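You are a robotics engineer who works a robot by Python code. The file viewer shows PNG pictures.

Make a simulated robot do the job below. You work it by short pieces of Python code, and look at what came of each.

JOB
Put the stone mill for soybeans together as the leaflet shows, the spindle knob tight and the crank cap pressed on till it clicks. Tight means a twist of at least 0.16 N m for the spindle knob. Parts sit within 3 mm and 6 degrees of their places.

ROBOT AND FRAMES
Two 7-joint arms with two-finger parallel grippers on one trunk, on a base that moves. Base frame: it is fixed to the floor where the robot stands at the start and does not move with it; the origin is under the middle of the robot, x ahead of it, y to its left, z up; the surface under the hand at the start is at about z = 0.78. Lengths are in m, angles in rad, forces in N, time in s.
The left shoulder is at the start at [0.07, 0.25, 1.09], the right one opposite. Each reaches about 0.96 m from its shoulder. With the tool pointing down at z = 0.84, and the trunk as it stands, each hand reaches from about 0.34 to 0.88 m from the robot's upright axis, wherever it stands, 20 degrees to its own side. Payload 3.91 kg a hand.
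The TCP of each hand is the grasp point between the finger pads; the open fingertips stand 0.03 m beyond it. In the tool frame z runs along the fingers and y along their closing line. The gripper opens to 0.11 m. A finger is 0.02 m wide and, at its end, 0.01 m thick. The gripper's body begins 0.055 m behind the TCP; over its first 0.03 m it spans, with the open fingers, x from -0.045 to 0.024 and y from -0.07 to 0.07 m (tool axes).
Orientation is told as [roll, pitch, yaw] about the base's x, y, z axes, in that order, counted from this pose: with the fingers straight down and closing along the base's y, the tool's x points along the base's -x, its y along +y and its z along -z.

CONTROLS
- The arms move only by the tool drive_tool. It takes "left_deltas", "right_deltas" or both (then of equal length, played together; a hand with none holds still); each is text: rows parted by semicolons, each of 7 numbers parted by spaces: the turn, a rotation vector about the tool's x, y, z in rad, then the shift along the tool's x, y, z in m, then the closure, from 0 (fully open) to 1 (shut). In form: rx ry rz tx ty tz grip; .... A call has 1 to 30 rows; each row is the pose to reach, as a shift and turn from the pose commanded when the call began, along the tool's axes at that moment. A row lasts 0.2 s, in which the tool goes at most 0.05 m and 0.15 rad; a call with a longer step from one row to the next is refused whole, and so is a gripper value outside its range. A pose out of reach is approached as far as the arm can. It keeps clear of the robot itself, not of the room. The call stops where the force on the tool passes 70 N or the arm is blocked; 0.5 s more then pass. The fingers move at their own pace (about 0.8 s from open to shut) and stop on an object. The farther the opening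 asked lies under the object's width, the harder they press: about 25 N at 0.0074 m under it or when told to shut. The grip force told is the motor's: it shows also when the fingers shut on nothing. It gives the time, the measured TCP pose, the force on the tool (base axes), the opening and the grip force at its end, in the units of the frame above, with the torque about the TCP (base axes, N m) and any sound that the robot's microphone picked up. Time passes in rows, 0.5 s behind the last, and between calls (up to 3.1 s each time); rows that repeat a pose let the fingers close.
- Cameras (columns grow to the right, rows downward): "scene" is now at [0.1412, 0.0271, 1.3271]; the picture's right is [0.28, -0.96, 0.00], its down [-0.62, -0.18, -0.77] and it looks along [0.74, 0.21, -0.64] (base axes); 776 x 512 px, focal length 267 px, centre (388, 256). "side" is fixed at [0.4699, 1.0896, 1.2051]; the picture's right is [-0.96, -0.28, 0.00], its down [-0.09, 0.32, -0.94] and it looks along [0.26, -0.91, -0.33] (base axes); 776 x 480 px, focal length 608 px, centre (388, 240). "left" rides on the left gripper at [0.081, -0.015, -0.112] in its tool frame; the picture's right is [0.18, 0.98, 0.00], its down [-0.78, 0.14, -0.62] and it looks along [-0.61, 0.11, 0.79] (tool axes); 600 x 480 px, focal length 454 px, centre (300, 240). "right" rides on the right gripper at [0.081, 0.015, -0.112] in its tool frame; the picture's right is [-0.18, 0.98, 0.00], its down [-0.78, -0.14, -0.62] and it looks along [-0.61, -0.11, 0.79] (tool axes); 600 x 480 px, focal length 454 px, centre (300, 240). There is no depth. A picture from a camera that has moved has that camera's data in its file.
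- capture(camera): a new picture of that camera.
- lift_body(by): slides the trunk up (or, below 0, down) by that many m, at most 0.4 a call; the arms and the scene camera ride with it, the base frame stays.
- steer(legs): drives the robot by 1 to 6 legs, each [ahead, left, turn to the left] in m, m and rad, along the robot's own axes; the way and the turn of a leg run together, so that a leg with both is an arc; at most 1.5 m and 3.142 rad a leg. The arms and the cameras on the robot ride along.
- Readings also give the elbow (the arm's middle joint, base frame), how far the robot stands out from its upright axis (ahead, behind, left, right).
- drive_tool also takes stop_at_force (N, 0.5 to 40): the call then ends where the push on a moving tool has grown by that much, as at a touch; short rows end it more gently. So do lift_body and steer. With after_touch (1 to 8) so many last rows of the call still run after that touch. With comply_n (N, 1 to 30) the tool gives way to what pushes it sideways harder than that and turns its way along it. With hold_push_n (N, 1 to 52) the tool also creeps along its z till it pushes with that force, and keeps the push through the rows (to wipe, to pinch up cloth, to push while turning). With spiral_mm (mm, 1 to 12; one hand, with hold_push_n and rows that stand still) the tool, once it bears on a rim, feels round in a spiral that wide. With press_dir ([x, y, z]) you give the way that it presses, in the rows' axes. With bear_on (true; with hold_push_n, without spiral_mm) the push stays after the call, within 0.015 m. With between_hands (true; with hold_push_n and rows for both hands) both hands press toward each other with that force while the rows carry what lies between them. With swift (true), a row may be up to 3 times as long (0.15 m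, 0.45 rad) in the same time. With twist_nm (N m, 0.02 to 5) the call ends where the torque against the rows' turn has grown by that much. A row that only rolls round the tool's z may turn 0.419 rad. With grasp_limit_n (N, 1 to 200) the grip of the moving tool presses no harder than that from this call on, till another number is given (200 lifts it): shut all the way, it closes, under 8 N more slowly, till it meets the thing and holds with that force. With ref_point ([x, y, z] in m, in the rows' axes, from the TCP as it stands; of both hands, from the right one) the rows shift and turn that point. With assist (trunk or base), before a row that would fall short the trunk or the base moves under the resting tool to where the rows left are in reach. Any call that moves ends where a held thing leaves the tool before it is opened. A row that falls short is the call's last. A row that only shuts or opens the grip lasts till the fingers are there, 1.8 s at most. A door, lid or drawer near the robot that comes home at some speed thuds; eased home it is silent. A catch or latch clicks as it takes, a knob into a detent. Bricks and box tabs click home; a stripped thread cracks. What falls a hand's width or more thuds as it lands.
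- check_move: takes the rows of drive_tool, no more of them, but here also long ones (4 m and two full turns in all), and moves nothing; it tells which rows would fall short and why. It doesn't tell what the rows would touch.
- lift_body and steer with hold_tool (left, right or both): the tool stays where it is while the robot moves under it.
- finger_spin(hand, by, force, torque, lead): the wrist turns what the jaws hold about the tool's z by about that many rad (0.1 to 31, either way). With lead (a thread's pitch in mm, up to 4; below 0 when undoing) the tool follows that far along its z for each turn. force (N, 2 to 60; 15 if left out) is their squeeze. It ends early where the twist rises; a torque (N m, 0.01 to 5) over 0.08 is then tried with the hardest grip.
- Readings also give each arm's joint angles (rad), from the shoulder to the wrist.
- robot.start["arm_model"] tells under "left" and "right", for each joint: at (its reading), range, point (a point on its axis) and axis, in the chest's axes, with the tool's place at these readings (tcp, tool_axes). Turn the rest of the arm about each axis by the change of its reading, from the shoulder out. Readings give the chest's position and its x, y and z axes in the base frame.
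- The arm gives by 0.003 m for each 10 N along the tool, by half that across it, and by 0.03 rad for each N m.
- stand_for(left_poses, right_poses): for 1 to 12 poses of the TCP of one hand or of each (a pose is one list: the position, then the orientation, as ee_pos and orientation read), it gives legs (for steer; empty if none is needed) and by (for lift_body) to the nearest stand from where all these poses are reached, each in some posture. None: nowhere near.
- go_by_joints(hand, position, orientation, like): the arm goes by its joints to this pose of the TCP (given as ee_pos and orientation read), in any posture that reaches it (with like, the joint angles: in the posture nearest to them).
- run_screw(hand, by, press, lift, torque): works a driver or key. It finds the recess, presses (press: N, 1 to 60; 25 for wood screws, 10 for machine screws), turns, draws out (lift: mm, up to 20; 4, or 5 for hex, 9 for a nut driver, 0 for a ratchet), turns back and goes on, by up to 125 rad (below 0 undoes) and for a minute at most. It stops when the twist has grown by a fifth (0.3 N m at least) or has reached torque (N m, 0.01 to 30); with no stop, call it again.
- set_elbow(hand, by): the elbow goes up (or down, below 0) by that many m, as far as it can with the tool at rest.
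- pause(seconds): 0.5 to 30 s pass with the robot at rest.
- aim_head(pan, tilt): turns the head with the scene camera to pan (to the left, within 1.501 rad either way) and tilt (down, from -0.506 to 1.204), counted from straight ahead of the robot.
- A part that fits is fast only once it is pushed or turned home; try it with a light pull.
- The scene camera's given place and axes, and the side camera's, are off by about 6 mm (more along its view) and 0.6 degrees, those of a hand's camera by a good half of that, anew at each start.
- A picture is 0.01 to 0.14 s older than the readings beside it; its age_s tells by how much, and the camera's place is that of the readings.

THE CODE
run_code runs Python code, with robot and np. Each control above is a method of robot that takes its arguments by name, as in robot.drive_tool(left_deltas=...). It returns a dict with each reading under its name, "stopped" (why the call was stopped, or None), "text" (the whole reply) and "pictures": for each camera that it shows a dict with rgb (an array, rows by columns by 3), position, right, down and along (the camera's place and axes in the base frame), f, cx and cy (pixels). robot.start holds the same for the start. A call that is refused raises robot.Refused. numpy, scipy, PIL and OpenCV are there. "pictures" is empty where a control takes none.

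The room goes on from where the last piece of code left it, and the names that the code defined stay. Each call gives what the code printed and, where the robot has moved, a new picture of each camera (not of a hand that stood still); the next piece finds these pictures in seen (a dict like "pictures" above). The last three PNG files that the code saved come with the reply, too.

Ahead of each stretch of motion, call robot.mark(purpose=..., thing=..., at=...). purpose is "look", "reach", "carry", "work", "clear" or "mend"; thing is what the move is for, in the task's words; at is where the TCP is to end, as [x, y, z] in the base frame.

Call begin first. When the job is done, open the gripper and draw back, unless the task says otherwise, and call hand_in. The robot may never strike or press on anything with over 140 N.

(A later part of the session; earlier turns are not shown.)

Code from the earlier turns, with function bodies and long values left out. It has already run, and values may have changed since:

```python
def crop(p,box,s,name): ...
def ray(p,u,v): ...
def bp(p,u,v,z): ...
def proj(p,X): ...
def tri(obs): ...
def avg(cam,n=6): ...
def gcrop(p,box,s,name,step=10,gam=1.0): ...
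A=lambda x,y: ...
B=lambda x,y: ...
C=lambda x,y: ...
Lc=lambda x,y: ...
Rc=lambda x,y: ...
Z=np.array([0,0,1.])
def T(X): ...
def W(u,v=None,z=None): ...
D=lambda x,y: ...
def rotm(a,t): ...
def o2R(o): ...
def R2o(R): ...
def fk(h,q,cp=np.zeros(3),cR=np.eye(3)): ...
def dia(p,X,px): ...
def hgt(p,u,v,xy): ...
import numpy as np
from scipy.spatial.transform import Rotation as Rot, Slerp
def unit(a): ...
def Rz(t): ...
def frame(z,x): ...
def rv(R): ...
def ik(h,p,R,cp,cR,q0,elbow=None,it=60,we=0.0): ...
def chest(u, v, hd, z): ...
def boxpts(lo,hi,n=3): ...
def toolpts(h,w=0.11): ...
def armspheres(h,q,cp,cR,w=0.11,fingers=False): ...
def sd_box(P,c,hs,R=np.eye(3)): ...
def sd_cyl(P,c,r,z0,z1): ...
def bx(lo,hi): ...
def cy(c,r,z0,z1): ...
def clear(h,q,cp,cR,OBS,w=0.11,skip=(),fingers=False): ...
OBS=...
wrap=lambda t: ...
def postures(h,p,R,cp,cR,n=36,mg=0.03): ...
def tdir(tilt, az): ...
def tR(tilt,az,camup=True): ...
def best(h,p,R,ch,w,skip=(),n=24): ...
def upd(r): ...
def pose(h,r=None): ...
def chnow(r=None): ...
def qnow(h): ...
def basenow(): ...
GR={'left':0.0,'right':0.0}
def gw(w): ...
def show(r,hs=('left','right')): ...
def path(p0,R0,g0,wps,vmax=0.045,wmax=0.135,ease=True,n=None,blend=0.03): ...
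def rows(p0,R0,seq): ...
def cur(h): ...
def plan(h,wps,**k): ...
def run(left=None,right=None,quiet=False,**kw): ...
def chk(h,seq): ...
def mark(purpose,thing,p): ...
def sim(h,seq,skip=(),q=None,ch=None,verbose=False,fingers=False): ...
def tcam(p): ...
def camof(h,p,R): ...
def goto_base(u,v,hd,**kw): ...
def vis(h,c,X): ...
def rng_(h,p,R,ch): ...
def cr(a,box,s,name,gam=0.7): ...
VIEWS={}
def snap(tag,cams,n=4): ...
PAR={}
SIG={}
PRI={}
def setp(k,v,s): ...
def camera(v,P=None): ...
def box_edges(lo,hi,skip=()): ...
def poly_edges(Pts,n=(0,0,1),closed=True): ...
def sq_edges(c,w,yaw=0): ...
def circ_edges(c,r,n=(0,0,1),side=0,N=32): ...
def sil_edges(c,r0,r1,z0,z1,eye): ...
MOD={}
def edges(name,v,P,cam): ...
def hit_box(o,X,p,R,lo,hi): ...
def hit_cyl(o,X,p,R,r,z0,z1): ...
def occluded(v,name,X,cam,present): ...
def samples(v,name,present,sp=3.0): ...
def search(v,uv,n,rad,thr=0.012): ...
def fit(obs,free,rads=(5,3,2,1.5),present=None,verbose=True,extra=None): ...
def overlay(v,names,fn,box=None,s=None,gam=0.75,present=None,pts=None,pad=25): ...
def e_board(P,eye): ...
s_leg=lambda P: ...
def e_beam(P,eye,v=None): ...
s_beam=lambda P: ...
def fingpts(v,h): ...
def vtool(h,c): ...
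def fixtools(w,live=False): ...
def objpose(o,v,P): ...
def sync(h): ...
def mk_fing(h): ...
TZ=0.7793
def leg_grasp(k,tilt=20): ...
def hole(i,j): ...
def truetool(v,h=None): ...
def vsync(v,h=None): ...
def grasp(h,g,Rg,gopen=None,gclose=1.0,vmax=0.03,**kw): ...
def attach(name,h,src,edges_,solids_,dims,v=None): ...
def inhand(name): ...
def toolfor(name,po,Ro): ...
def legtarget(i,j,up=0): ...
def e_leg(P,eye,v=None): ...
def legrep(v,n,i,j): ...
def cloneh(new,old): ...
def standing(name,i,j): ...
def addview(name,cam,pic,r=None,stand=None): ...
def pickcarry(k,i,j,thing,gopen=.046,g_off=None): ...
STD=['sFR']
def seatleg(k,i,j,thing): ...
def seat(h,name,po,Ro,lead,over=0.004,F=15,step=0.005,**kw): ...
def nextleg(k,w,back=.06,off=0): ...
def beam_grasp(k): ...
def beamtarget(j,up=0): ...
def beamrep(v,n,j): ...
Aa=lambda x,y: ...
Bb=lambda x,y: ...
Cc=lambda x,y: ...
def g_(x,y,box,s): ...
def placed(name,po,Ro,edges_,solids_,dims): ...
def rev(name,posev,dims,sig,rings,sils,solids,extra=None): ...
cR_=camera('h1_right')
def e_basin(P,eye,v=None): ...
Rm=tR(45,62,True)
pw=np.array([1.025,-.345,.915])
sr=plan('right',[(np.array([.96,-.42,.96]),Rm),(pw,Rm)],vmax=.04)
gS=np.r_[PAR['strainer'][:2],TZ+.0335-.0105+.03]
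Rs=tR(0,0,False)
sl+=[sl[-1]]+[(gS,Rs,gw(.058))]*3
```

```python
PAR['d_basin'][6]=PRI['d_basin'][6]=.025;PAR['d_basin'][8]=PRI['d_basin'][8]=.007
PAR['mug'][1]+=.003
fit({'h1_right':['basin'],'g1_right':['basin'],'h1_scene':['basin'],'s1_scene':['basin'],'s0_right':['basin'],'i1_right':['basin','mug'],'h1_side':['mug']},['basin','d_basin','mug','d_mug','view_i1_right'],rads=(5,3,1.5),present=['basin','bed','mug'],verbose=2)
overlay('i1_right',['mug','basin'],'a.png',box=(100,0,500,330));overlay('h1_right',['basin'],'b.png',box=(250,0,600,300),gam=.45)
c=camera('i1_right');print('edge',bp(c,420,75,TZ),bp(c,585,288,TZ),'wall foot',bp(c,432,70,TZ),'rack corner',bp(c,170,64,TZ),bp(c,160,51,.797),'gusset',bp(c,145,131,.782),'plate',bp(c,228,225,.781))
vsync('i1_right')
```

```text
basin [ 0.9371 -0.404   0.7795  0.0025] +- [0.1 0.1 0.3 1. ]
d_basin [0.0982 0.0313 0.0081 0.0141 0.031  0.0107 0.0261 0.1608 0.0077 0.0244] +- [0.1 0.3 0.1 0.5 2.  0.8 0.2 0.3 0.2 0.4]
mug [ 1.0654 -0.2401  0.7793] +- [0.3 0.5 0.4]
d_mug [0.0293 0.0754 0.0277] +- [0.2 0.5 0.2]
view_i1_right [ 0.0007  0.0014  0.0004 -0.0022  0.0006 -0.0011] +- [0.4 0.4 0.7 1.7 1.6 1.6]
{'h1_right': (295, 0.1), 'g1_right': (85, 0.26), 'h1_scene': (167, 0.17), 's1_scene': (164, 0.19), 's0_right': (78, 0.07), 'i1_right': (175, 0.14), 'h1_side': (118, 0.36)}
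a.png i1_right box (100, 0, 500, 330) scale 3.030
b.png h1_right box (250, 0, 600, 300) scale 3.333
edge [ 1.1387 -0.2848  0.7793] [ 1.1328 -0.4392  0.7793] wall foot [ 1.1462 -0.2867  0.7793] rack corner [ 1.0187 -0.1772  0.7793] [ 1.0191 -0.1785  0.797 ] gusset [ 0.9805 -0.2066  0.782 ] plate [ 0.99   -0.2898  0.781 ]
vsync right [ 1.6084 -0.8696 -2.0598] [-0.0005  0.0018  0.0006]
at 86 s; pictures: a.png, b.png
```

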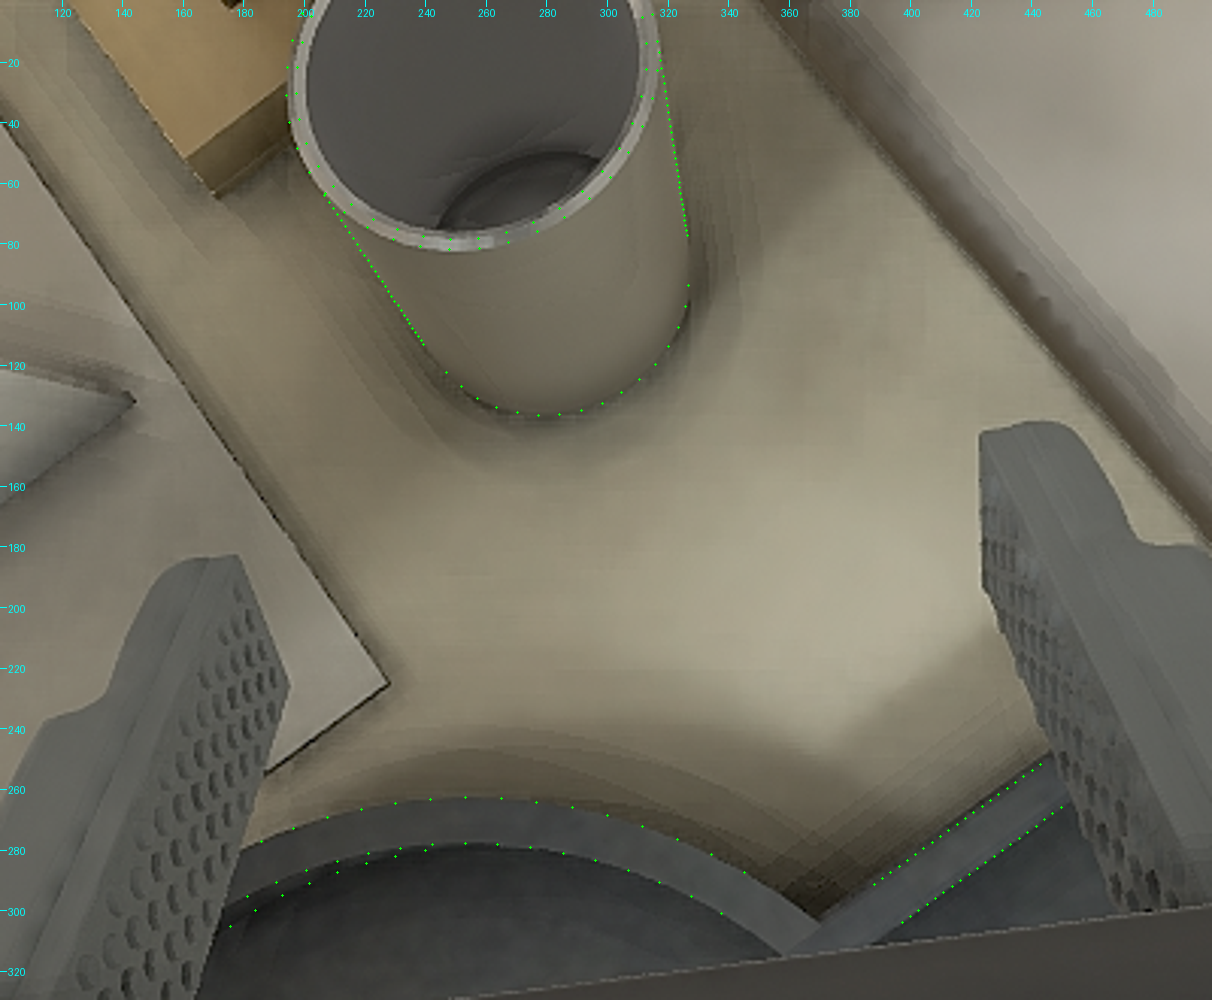

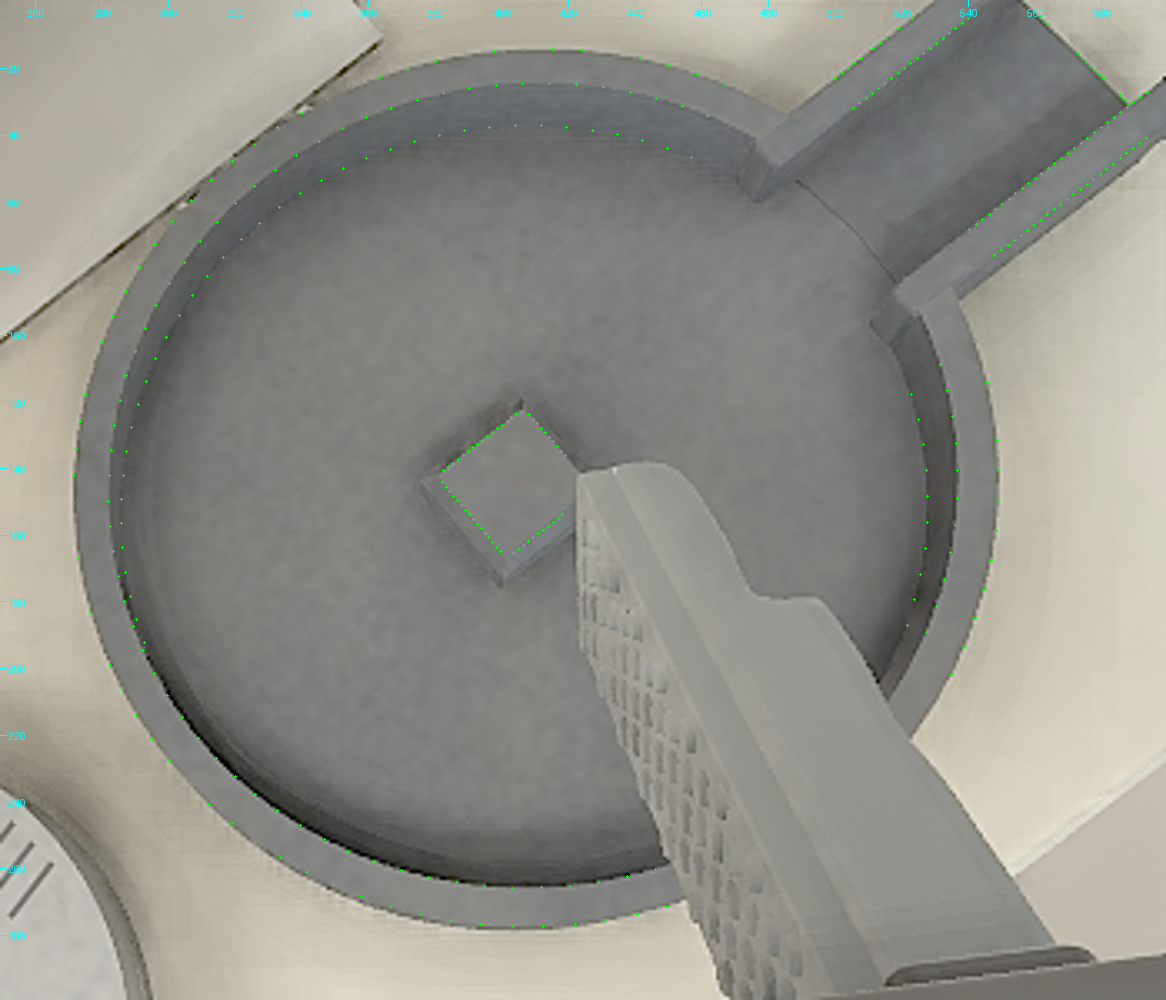

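```python
OBS['wall']=bx([1.142,-2,0],[1.3,2,3]);OBS['mug']=cy((1.0654,-.2401),.0295,.78,.855);OBS['rack']=bx([1.018,-.179,.78],[1.088,.08,.798])
gM=np.r_[PAR['mug'][:2],.835]-Rm[:,2]*.012
sr=plan('right',[(gM-Rm[:,2]*.06,Rm,gw(.078)),(gM,Rm)],vmax=.03);sr+=[sr[-1]]
sim('right',sr,fingers=True,verbose=True);chk('right',sr)
mark('reach','cup',gM)
r=run(right=sr+[(gM,Rm,gw(.052))])
snap('i2',['right','side'],6)
attach('h_mug','right','mug',MOD['mug']['edges'],MOD['mug']['solids'],['d_mug'])
overlay('i2_right',['h_mug','basin'],'a.png',box=(0,0,600,350))
```

```text
0 [ 1.0284 -0.3384  0.9096] [ 1.4   0.78 -1.39  1.24 -1.18  0.98 -0.79] 0.0002 (0.0545, 'wall', 'fing')
1 [ 1.0323 -0.3226  0.9026] [ 1.39  0.75 -1.4   1.23 -1.19  0.96 -0.78] 0.0 (0.051, 'mug', 'fing')
2 [ 1.0381 -0.3006  0.8918] [ 1.38  0.71 -1.41  1.21 -1.21  0.93 -0.76] 0.0 (0.032, 'mug', 'fing')
3 [ 1.0449 -0.281   0.8783] [ 1.37  0.67 -1.42  1.19 -1.22  0.91 -0.75] 0.0 (0.0153, 'mug', 'fing')
4 [ 1.0528 -0.2639  0.8619] [ 1.35  0.62 -1.42  1.14 -1.23  0.88 -0.76] 0.0 (0.0095, 'mug', 'fing')
5 [ 1.0587 -0.2528  0.8494] [ 1.34  0.58 -1.43  1.11 -1.23  0.87 -0.78] 0.0 (0.0095, 'mug', 'fing')
6 [ 1.0614 -0.2476  0.8435] [ 1.33  0.57 -1.43  1.09 -1.23  0.86 -0.78] 0.0001 (0.0094, 'mug', 'fing')
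7 [ 1.0614 -0.2476  0.8435] [ 1.33  0.57 -1.43  1.09 -1.23  0.86 -0.78] 0.0001 (0.0094, 'mug', 'fing')
sim right rows 8 worst (0.0094, 'mug', 'fing', 6) ikerr 0.0002 q [ 1.33  0.57 -1.43  1.09 -1.23  0.86 -0.78]
check right : every row is in reach
t 88.6 stopped: None
  right p [ 1.062  -0.2474  0.8451] z [ 0.335  0.625 -0.705] x [0.332 0.622 0.709] F [ 1.  -0.5  0.4] Tq [-0.03 -0.    0.02] w 0.0585 ff 19.8 q [ 1.33  0.58 -1.42  1.12 -1.25  0.86 -0.76]
  | right joints allow a turn about the tool's z of: [4.363, -2.269]
a.png i2_right box (0, 0, 600, 350) scale 2.167
at 89 s; pictures: scene, right, side, a.png
```

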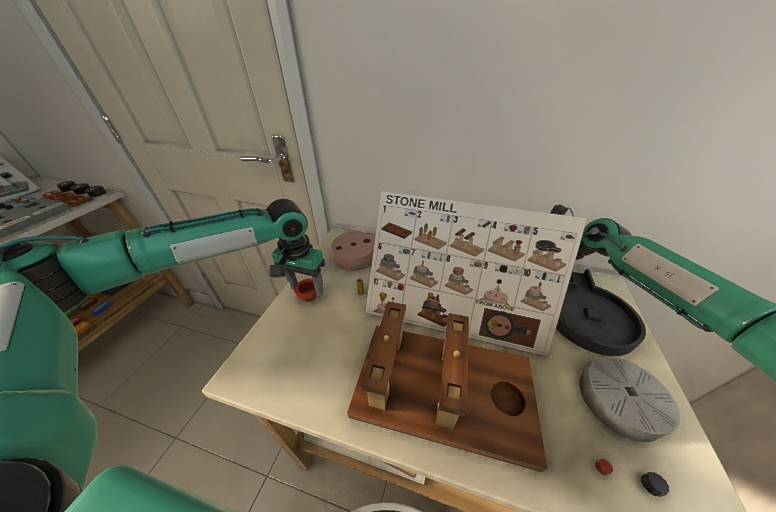

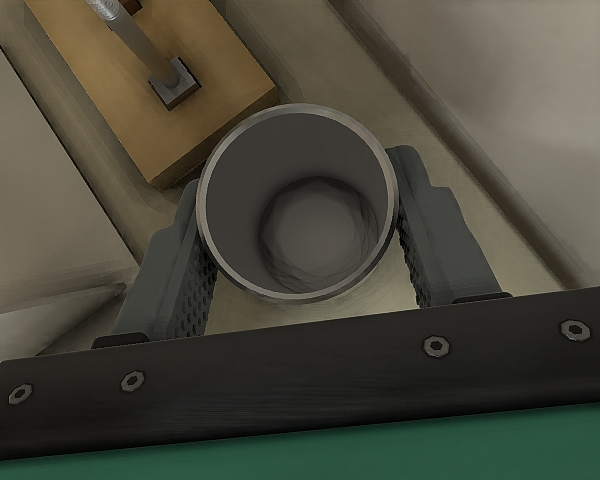

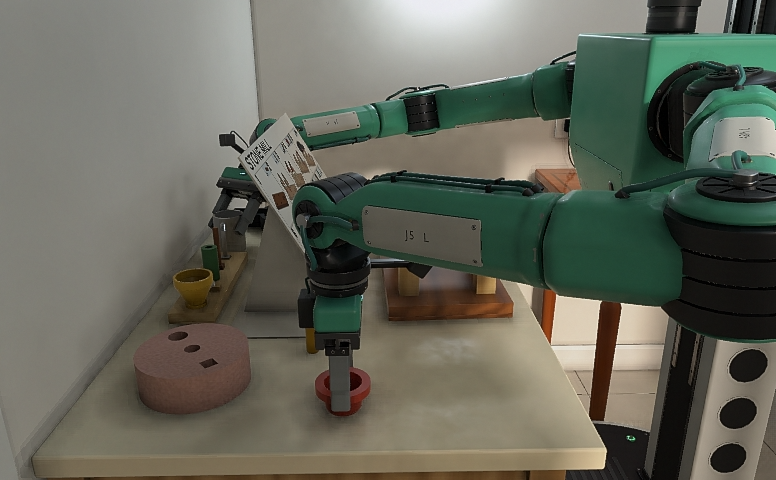

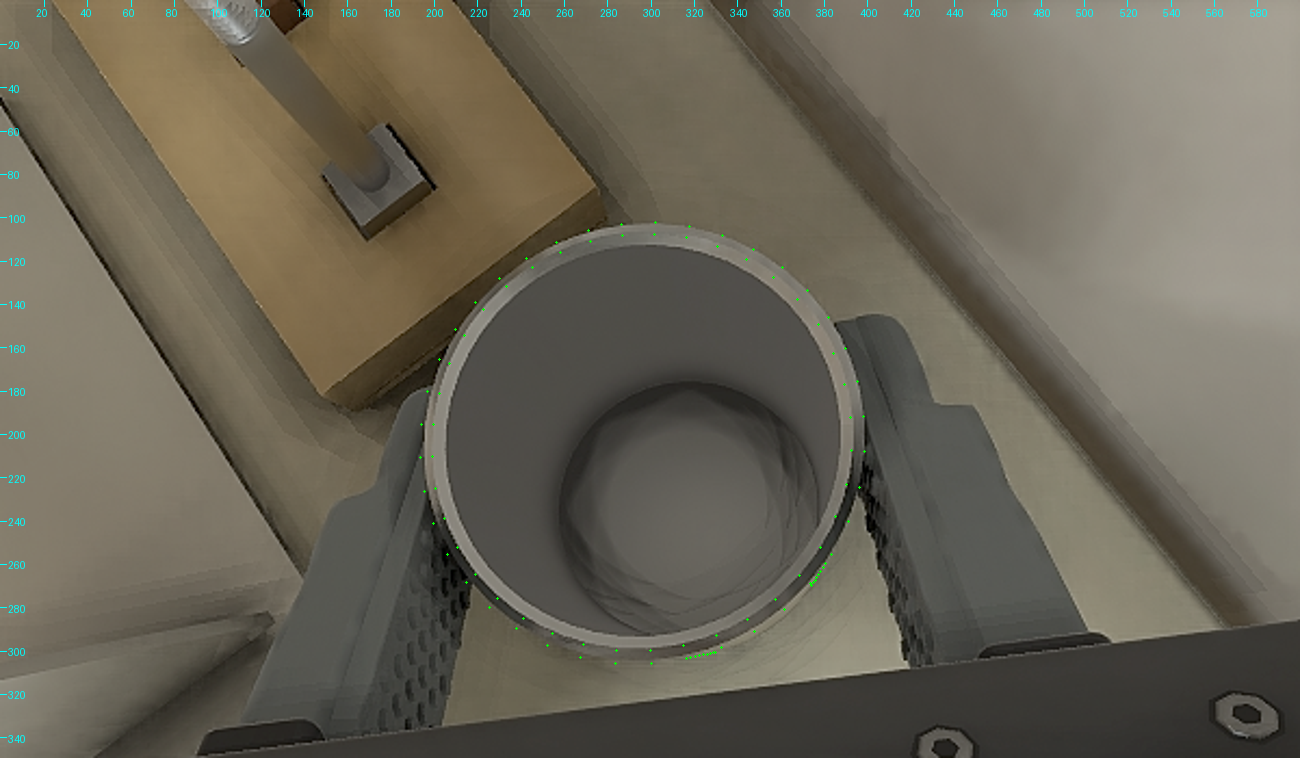

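```python
rev('mug',PAR['mug'],[.029,.075,.0265,.004],.002,lambda d:[(d[0],d[1]-.001,1,1),(d[2],d[1],1,0),(d[2],d[3],1,0)],lambda d:[],lambda d:[])
MOD['h_mug'].update(edges=MOD['mug']['edges'],solids=MOD['mug']['solids']);SIG['h_mug'][3:]=.002
fit({'i2_right':['h_mug']},['h_mug','d_mug'],rads=(4,2,1.5));overlay('i2_right',['h_mug'],'b.png')
def cuptarget(up=0):
    b=PAR['board'];return b[:3]+Rz(b[3])@[0,-.1702,0]+[0,0,up]
t_,Q_=inhand('h_mug');Rp=Rz(np.radians(33))@Rm
def mugtool(up): 
    t_,Q_=inhand('h_mug');R=Rp;z=R@Q_[:,2];R=Rot.from_rotvec(np.cross(z,Z)).as_matrix()@R;return cuptarget(up)-R@t_,R
ph,Rh=mugtool(.008);p,R=cur('right')
sr=plan('right',[(p+[-.005,-.015,.05],R),(np.array([1.02,-.375,.925]),R),(np.array([.92,-.41,.925]),R),(np.array([.76,-.385,.925]),Rz(.3)@R),(ph+[.005,-.02,.04],Rh),(ph,Rh)],blend=.04)
sim('right',sr,fingers=True,skip=('mug',));chk('right',sr)
LP=np.array([[.03*np.cos(a),.03*np.sin(a),z] for a in np.linspace(0,6.28,12) for z in(0,.04,.075)])@Q_.T+t_
print([min((round(float(f(LP@R.T+p).min()),3),k_) for k_,f in OBS.items() if k_!='mug') for p,R,_ in sr])
pL,RL=cur('left');pwL=np.array([.69,.10,1.0])
sl=plan('left',[(pL+[0,0,.07],RL),(pwL,RL)],n=len(sr));sim('left',sl,fingers=True,skip=('strainer',))
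mark('carry','cup',ph)
r=run(left=sl,right=sr)
snap('i3',['right','scene','side','left'],4);cloneh('h_mug2','h_mug')
fit({'i3_right':['board','h_mug2']+STD},['view_i3_right','h_mug2'],rads=(5,3,1.5),verbose=2);vsync('i3_right')
po,Ro=objpose(MOD['h_mug2'],'i3_right',PAR);print('mug off',(po-cuptarget())*1000,'tilt',np.degrees(Ro[:2,2]))
overlay('i3_right',['board','h_mug2']+STD,'a.png',box=(0,0,600,350))
```

```text
h_mug [-0.0389  0.0002  0.0524  0.0003  0.0012 -0.    ] +- [1.1 0.2 1.5 1.7 1.6 2. ]
d_mug [0.0294 0.075  0.0261 0.0039] +- [0.4 1.2 0.4 1.7]
{'i2_right': (117, 0.3)}
b.png i2_right box (170, 78, 423, 329) scale 3.984
sim right rows 17 worst (0.037, 'wall', 'fing', 0) ikerr 0.0001 q [ 1.25  1.08 -1.45  2.27 -1.35  0.87 -0.64]
check right : every row is in reach
[(0.013, 'table'), (0.037, 'table'), (0.043, 'basin'), (0.039, 'basin'), (0.046, 'basin'), (0.05, 'basin'), (0.05, 'basin'), (0.05, 'basin'), (0.043, 'bed'), (0.041, 'bed'), (0.04, 'bed'), (0.039, 'bed'), (0.042, 'bed'), (0.047, 'board'), (0.036, 'board'), (0.019, 'board'), (0.006, 'board')]
sim left rows 17 worst (0.0293, 'table', 'fing', 0) ikerr 0.0001 q [ 1.66  0.84 -1.36  2.21  1.79 -1.75  1.39]
t 92.4 stopped: None
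  left p [0.6916 0.1005 1.0003] z [-0.    -0.002 -1.   ] x [-1.  0.  0.] F [-0.1 -0.2 -0.2] Tq [0.02 0.01 0.  ] w 0.0641 ff 19.9 q [ 1.67  0.85 -1.37  2.22  1.78 -1.74  1.4 ]
  right p [ 0.6719 -0.2047  0.8803] z [-0.058  0.707 -0.705] x [-0.061  0.702  0.71 ] F [ 0.5 -0.1 -0.8] Tq [ 0.01 -0.    0.04] w 0.0585 ff 19.7 q [ 1.28  1.09 -1.48  2.28 -1.35  0.84 -0.64]
  | left joints allow a turn about the tool's z of: [4.363, -1.571]
  | right joints allow a turn about the tool's z of: [3.665, -2.269]
view_i3_right [-0.0004  0.0007  0.0005 -0.0001  0.0008 -0.0017] +- [0.4 0.4 0.2 1.6 1.4 0.9]
h_mug2 [-0.039   0.      0.0524  0.0008  0.0042  0.    ] +- [ 0.1  0.1  0.2  2.1  2.3 30. ]
{'i3_right': (281, 0.21)}
vsync right [-1.2835  0.8856  1.0422] [ 0.0038 -0.0012 -0.0019]
mug off [-1.3741  1.0516  9.0215] tilt [ 0.0934 -0.146 ]
a.png i3_right box (0, 0, 600, 350) scale 2.167
at 92 s; pictures: scene, right, left, side, b.png, a.png
```

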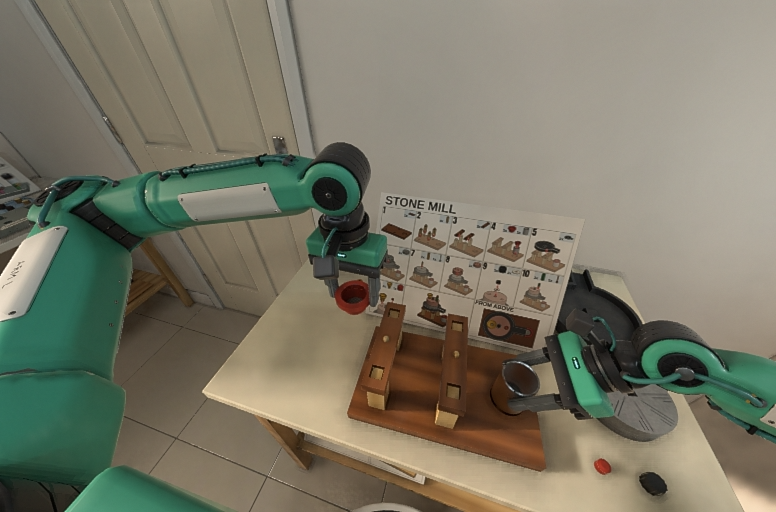

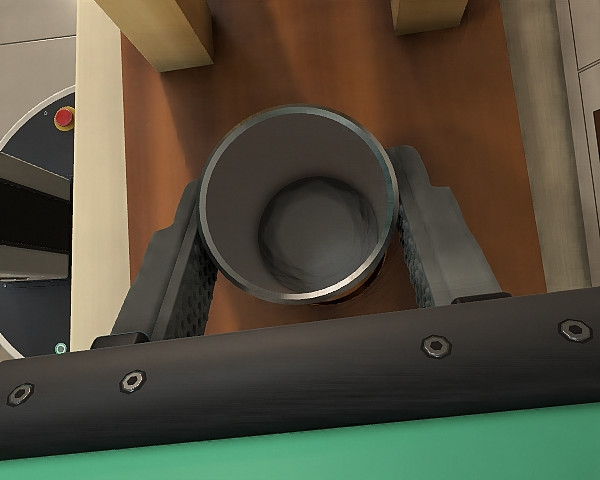

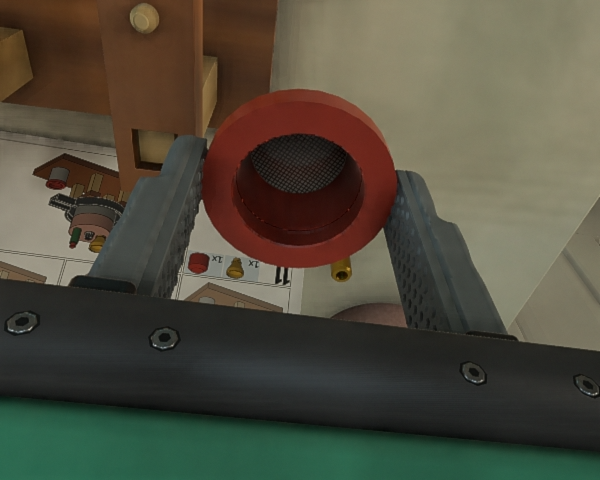

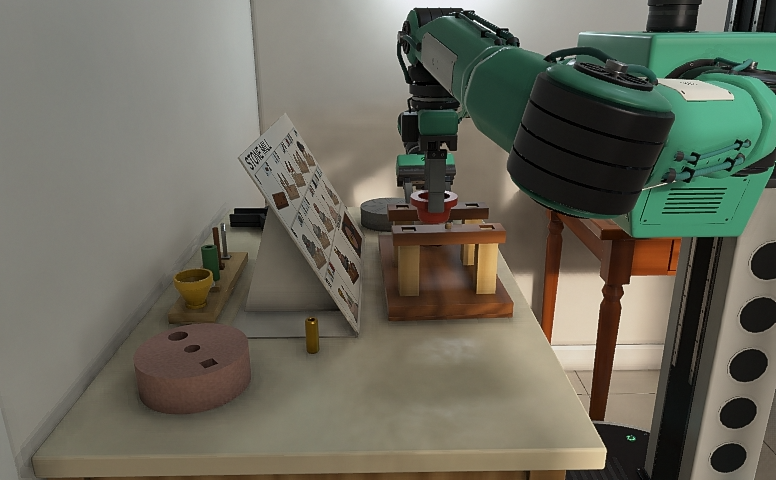

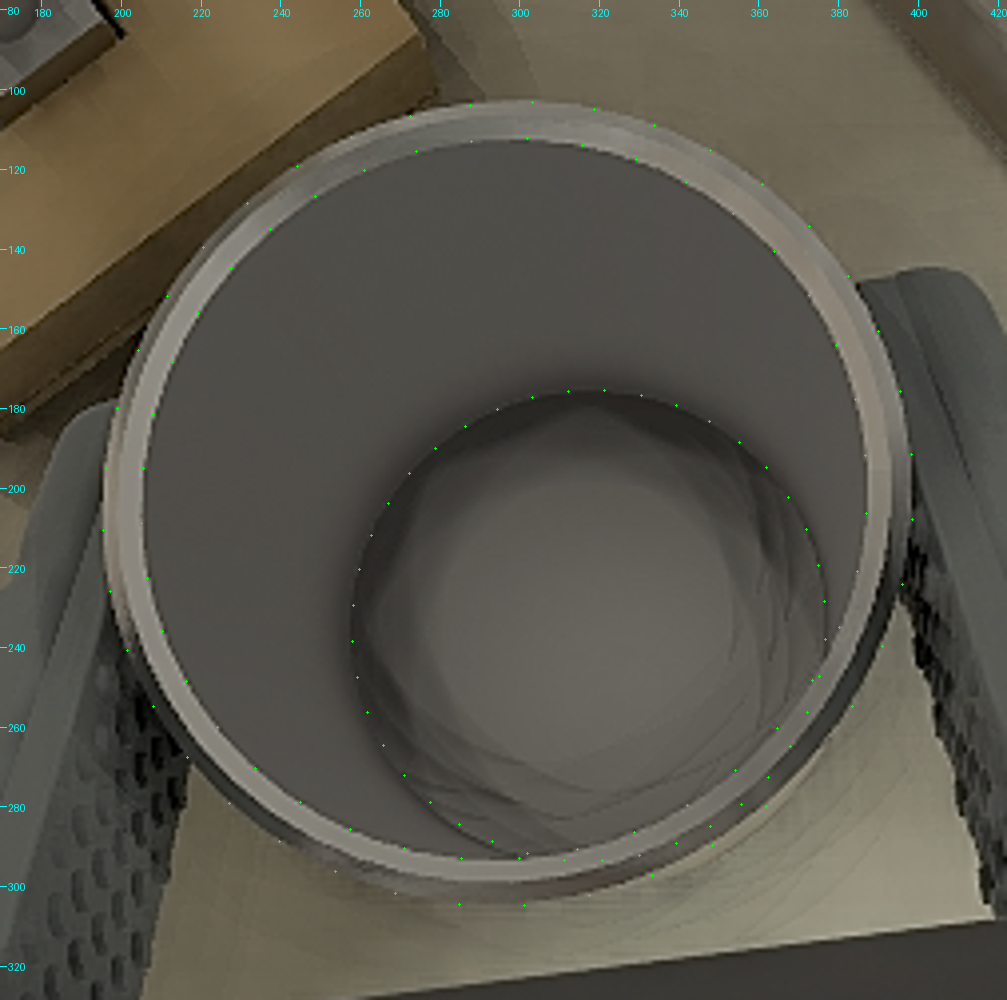

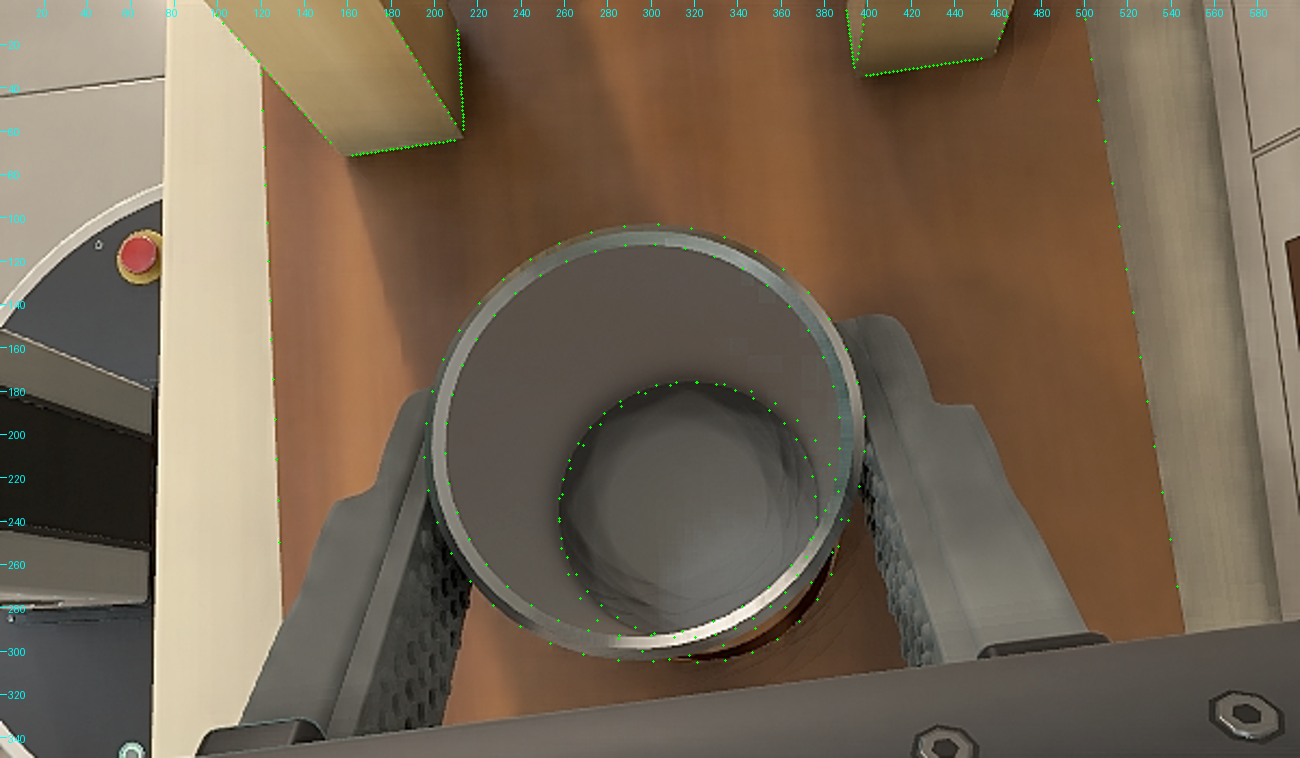

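```python
def upright(name):
    p,R=cur(MOD[name]['hand']);t_,Q_=inhand(name);Ro=R@Q_;return Rot.from_rotvec(np.cross(Ro[:,2],Z)).as_matrix()@Ro
pt=cuptarget(-.018);Rt=upright('h_mug2');mark('carry','cup',toolfor('h_mug2',pt,Rt)[0])
r=seat('right','h_mug2',pt,Rt,.022,over=.008,step=.004,F=10)
snap('i4',['right'],4);cloneh('h_mug3','h_mug2')
fit({'i4_right':['board','h_mug3']+STD},['view_i4_right','h_mug3'],rads=(5,3,1.5),verbose=2);vsync('i4_right')
po,Ro=objpose(MOD['h_mug3'],'i4_right',PAR);print('mug off',(po-cuptarget())*1000,'tilt',np.degrees(Ro[:2,2]))
# recess depth from an earlier picture
setp('d_rec',[.018],.005);MOD['rec']=dict(pose='board',dims=['d_rec'],edges=lambda P,eye:[(a,b,-unit((a-[0,-.1702,0])*[1,1,0]),-unit((a-[0,-.1702,0])*[1,1,0])) for a,b,c,d in circ_edges([0,-.1702,-P['d_rec'][0]],.0304,N=60)],solids=lambda P:[])
fit({'b2_left':['rec'],'d2_left':['rec']},['d_rec'],rads=(4,2,1.5))
```

```text
t 94.7 stopped: stopped in row 9 (right hand): the force on the tool changed by as much as was asked; the commanded pose now lies on the row's line, as far along as the tool got
  right p [ 0.6738 -0.2067  0.854 ] z [-0.058  0.707 -0.705] x [-0.061  0.702  0.71 ] F [-0.5  1.1 -1.4] Tq [-0.01  0.01  0.02] w 0.0585 ff 19.4 q [ 1.23  1.08 -1.5   2.26 -1.39  0.82 -0.67]
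  | right joints allow a turn about the tool's z of: [3.665, -2.269]
  | stopped in row 9 (right hand): the force on the tool changed by as much as was asked; the commanded pose now lies on the row's line, as far along as the tool got
  off seat mm [0.0436 0.7628 3.167 ] deg [ 0.1485  0.2487 -0.1745]
view_i4_right [ 0.0008  0.0013  0.0016 -0.0011  0.001  -0.0002] +- [0.4 0.4 0.2 1.6 1.6 1.2]
h_mug3 [-0.0388 -0.0001  0.0521 -0.0008  0.0066 -0.0001] +- [ 0.5  0.9  0.8 12.8 13.3 30. ]
{'i4_right': (162, 0.2)}
vsync right [ 0.6789 -1.3077 -1.8539] [-0.0011 -0.0013  0.0015]
mug off [  0.442   -0.5143 -16.3109] tilt [0.2384 0.0676]
d_rec [0.0177] +- [0.2]
{'b2_left': (25, 0.15), 'd2_left': (27, 0.18)}
at 95 s; pictures: scene, right, side
```

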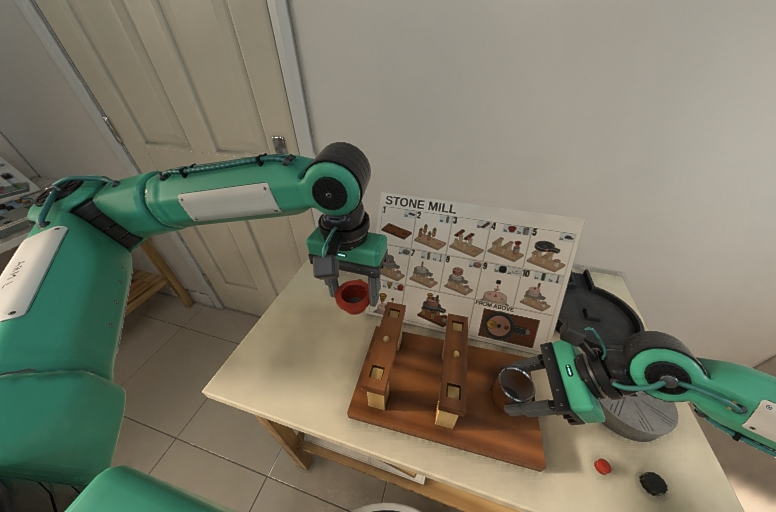

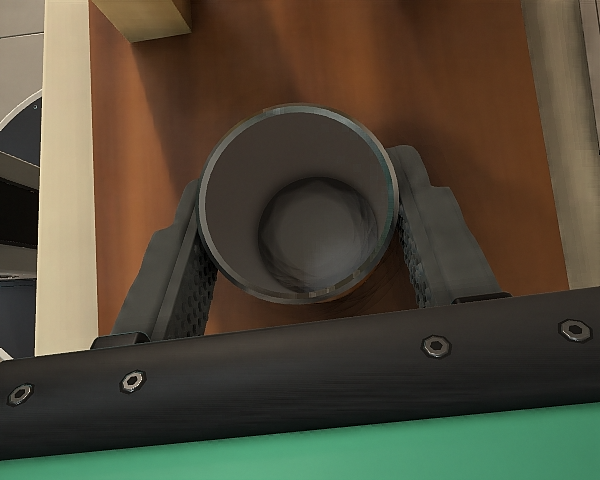

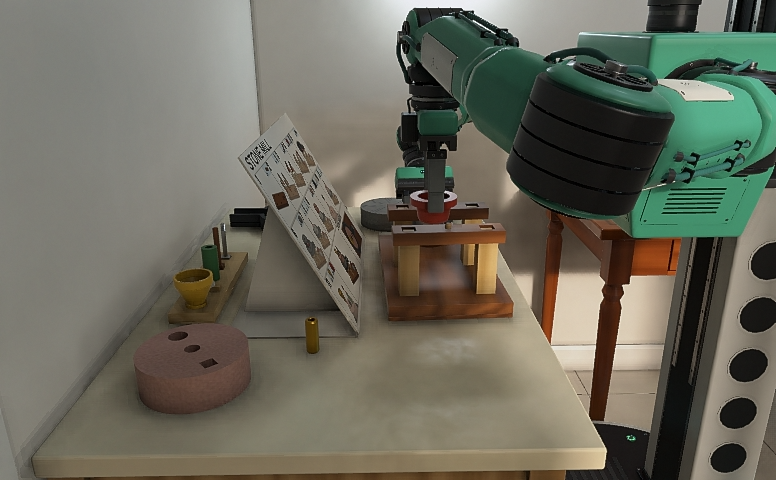

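```python
del OBS['mug'],OBS['strainer'];ct=cuptarget();OBS['cup']=cy(ct[:2],.0295,.79,.865)
PAR['basin'][3]=-.01
fit({'h1_right':['basin'],'g1_right':['basin'],'h1_scene':['basin'],'s1_scene':['basin'],'s0_right':['basin'],'i1_right':['basin']},['basin','d_basin'],rads=(3,1.5),present=['basin','bed'])
p,R=cur('right');Rb=tR(0,90+np.degrees(PAR['basin'][3]),True);gB=np.r_[PAR['basin'][:2],TZ+.014+.0312];pre=gB+[0,0,.06]
sr=[(p,R,gw(.078))]+path(p,R,gw(.078),[(p+[.003,-.045,.05],R),(np.array([.76,-.39,.95]),Rot.from_rotvec(rv(Rb@R.T)*.5).as_matrix()@R,gw(.06)),(pre+[-.03,-.005,.03],Rb,gw(.045)),(pre,Rb)])
sim('right',sr,fingers=True);chk('right',sr)
SIG['h_str'][3:]=.004
fit({'i1_left':['h_str'],'i3_left':['h_str']},['h_str'],rads=(4,2,1.5))
def strtarget(up=0): return cuptarget(-.0177+.075-.0237+up)
ph,Rh=toolfor('h_str',strtarget(.03),upright('h_str'));pL,RL=cur('left')
sl=[(pL,RL,GR['left'])]*2+plan('left',[(np.r_[ph[0],ph[1]+.02,.995],Rh),(ph,Rh)],n=len(sr)-2)
sim('left',sl,fingers=True);chk('left',sl)
print([round(float(np.linalg.norm(a[0]-b[0])),2) for a,b in zip(sl,sr)])
mark('carry','strainer',ph)
r=run(left=sl,right=sr)
snap('j1',['right','scene','left'],4)
setp('cup',cuptarget(-.0177),[.001,.001,.002]);MOD['cup']=dict(MOD['mug'],pose='cup',edges=lambda P,eye:circ_edges([0,0,.074],.0294,(0,0,1),1,N=60)+circ_edges([0,0,.075],.0261,N=60)+sil_edges(np.zeros(3),.0294,.0294,.02,.074,eye))
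cloneh('h_str2','h_str')
fit({'j1_left':['board','cup','h_str2']+STD},['view_j1_left','h_str2','cup'],rads=(4,2,1.5),verbose=2);vsync('j1_left')
po,Ro=objpose(MOD['h_str2'],'j1_left',PAR);print('strainer off',(po-strtarget())*1000,'tilt',np.degrees(Ro[:2,2]),cuptarget(-.0177))
overlay('j1_left',['board','cup','h_str2']+STD,'a.png',box=(0,0,600,350));overlay('j1_right',['basin'],'b.png',box=(0,0,600,350),gam=.45)
```

```text
basin [ 0.9371 -0.404   0.7795  0.0019] +- [0.1 0.1 0.3 0.9]
d_basin [0.0982 0.0313 0.0081 0.0141 0.031  0.0107 0.0262 0.1608 0.0079 0.0244] +- [0.1 0.3 0.1 0.5 2.  0.8 0.2 0.3 0.2 0.4]
{'h1_right': (303, 0.11), 'g1_right': (84, 0.26), 'h1_scene': (168, 0.17), 's1_scene': (164, 0.18), 's0_right': (77, 0.06), 'i1_right': (78, 0.13)}
sim right rows 13 worst (0.004, 'leaf', 'cam', 12) ikerr 0.0000 q [ 1.52  0.79 -1.54  1.4  -1.61  1.57 -0.96]
check right : every row is in reach
h_str [ 0.0004 -0.0013  0.0505  0.0019 -0.0015  0.    ] +- [0.2 0.1 0.2 3.2 3.2 4. ]
{'i1_left': (101, 0.32), 'i3_left': (99, 0.24)}
sim left rows 13 worst (0.0272, 'cup', 'fing', 12) ikerr 0.0002 q [ 1.61  0.05 -1.55  1.83  1.61 -1.58  1.77]
check left : every row is in reach
[0.34, 0.34, 0.34, 0.34, 0.33, 0.33, 0.33, 0.32, 0.31, 0.31, 0.32, 0.33, 0.34]
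t 98.8 stopped: None
  left p [ 0.6728 -0.1949  0.922 ] z [-0.001 -0.004 -1.   ] x [-1.     0.     0.001] F [ 0.1  0.5 -0.2] Tq [-0.01 -0.03 -0.03] w 0.0641 ff 19.5 q [ 1.6   0.06 -1.55  1.84  1.6  -1.58  1.78]
  right p [ 0.9393 -0.4029  0.8866] z [ 0.001 -0.003 -1.   ] x [ 0.001  1.    -0.003] F [0.8 0.5 0.7] Tq [ 0.    0.   -0.02] w 0.0452 ff 0.1 q [ 1.52  0.8  -1.53  1.42 -1.61  1.57 -0.94]
  | left joints allow a turn about the tool's z of: [4.712, -1.222]
  | right joints allow a turn about the tool's z of: [3.84, -1.92]
view_j1_left [ 0.0015 -0.0009  0.      0.0007  0.0009  0.0014] +- [0.3 0.3 0.2 1.3 1.3 1.1]
h_str2 [ 0.0006 -0.0012  0.0502  0.0034 -0.0018  0.    ] +- [ 0.3  0.2  0.3  8.   6.9 30. ]
cup [ 0.6713 -0.1965  0.7877] +- [0.4 0.2 1.2]
{'j1_left': (278, 0.25)}
vsync left [ 0.2261  0.6302 -0.1028] [-0.0001  0.0003  0.0001]
strainer off [ 0.0194  0.6734 30.1874] tilt [-0.0005 -0.0812] [ 0.6717 -0.1974  0.7892]
a.png j1_left box (0, 0, 600, 350) scale 2.167
b.png j1_right box (0, 0, 600, 350) scale 2.167
at 99 s; pictures: scene, right, left, side, a.png, b.png
```

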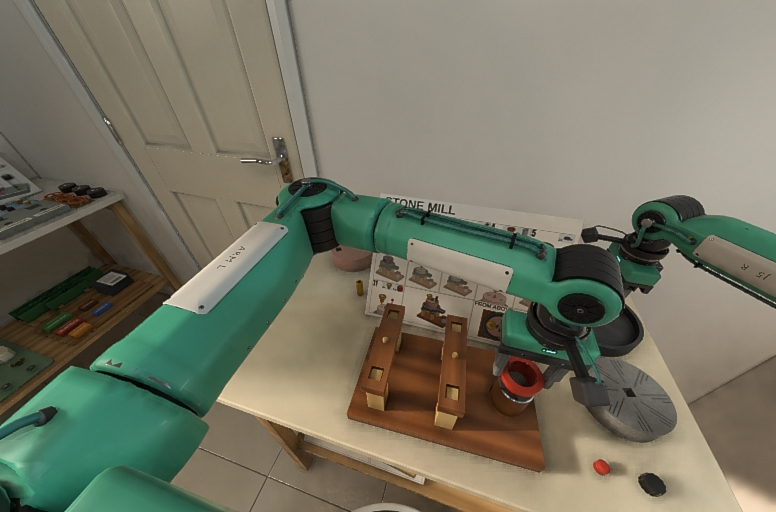

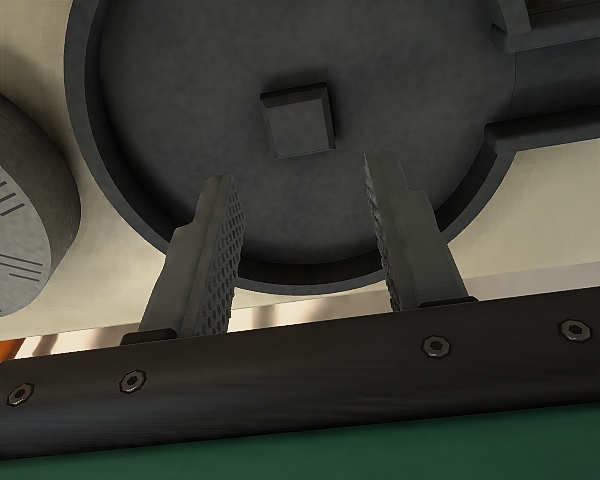

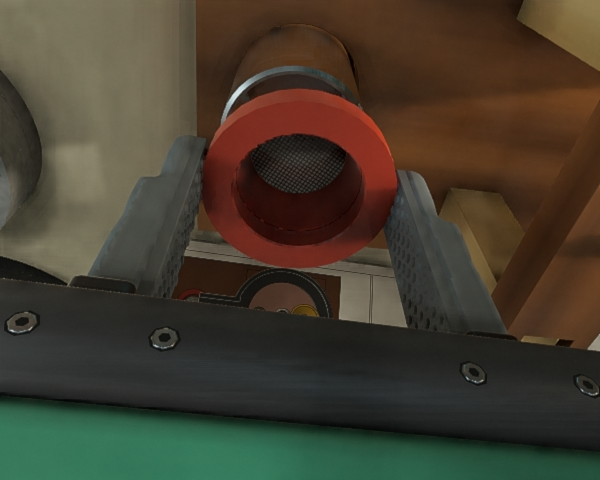

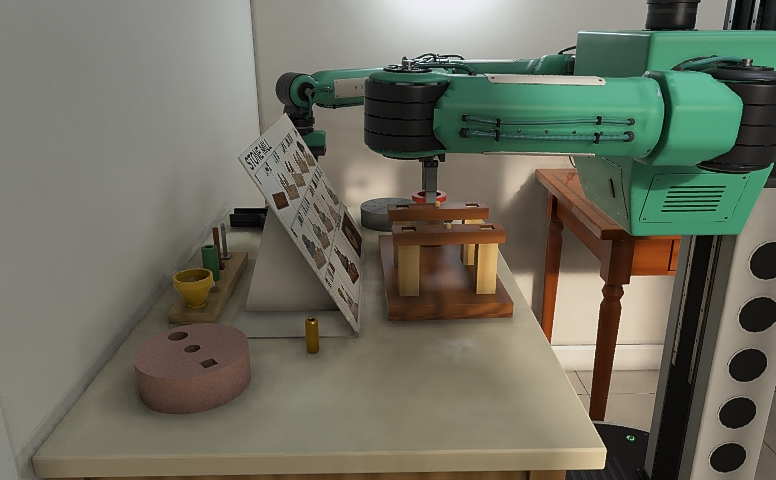

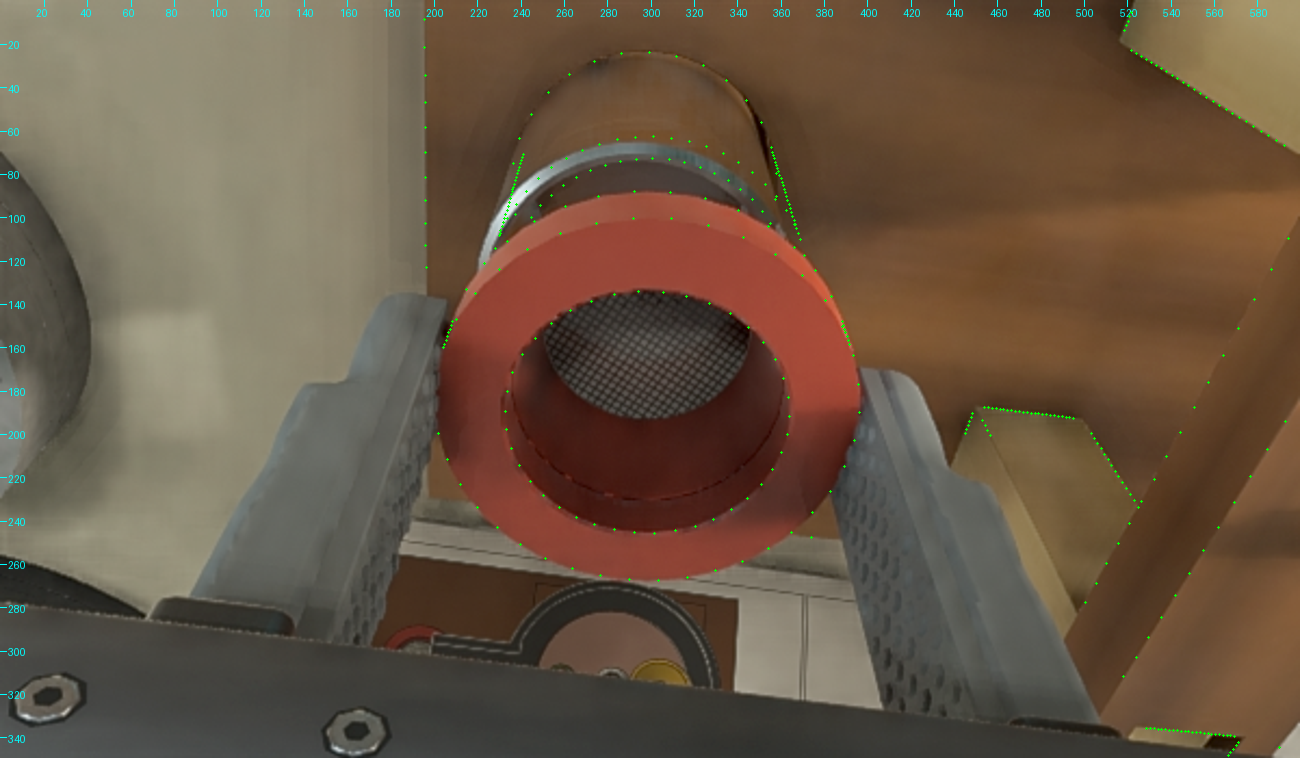

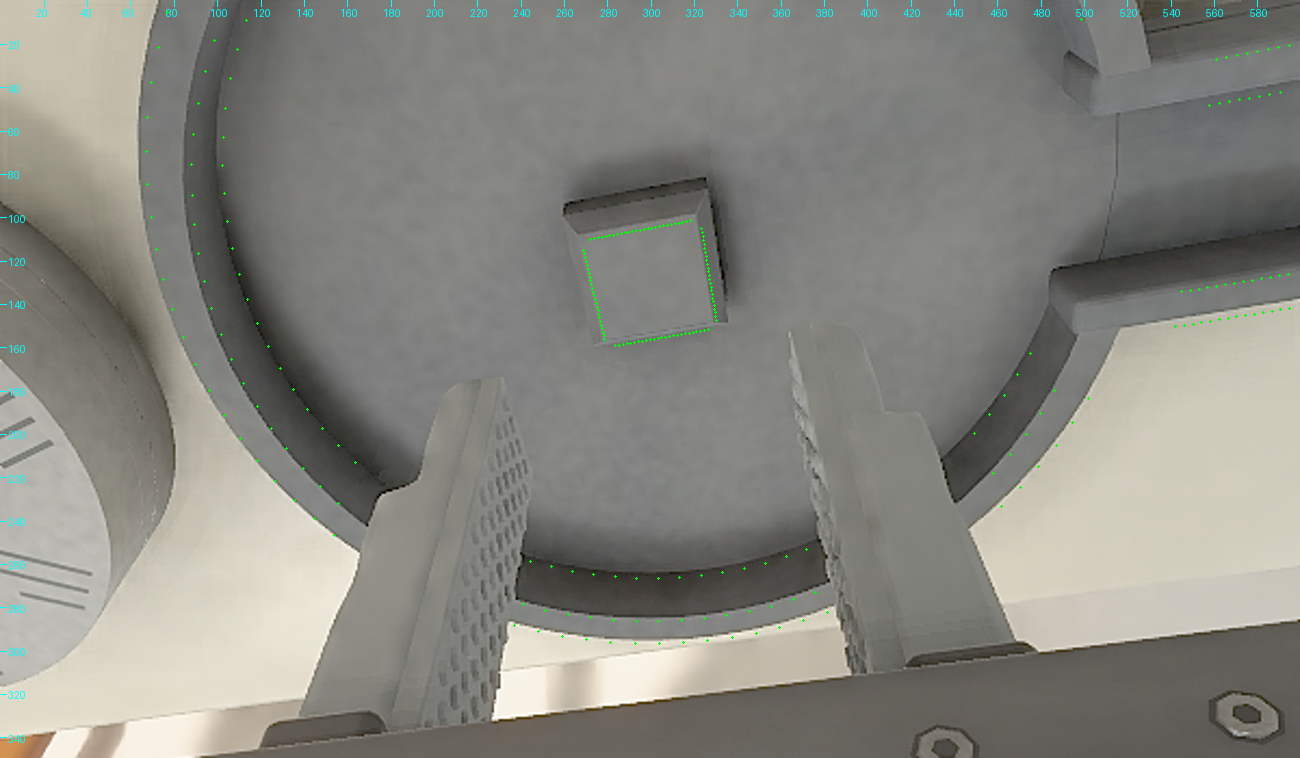

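```python
setp('cup',cuptarget(-.0177)+[0,-.0015,0],[.002,.002,.001]);MOD['cup']=dict(MOD['mug'],pose='cup',edges=lambda P,eye:circ_edges([0,0,.074],.0294,(0,0,1),1,N=90)+circ_edges([0,0,.075],.0261,N=90))
fit({'j1_left':['cup']},['cup'],rads=(5,3,1.5),present=['cup','h_str2'],verbose=2);print(cuptarget(-.0177))
overlay('j1_left',['cup','board'],'a.png',box=(200,10,400,150),present=['cup','h_str2'],gam=.6)
fit({'j1_right':['basin','bed']},['view_j1_right'],rads=(5,3,1.5),verbose=2);vsync('j1_right')
overlay('j1_right',['basin','bed'],'b.png',box=(0,0,600,350),gam=.45)
gcrop(VIEWS['j1_scene']['rgb'],(540,190,700,300),8,'c.png')
```

```text
cup [ 0.672  -0.1989  0.7891] +- [0.2 0.1 0.8]
{'j1_left': (62, 0.5)}
[ 0.6717 -0.1974  0.7892]
a.png j1_left box (200, 10, 400, 150) scale 6.500
view_j1_right [ 0.0008  0.0006  0.0012 -0.0017  0.0003  0.0003] +- [0.3 0.3 0.2 1.4 1.2 0.7]
{'j1_right': (265, 0.19)}
vsync right [1.3669 1.336  1.6437] [-0.0011 -0.0015 -0.0027]
b.png j1_right box (0, 0, 600, 350) scale 2.167
at 99 s; pictures: a.png, b.png, c.png
```

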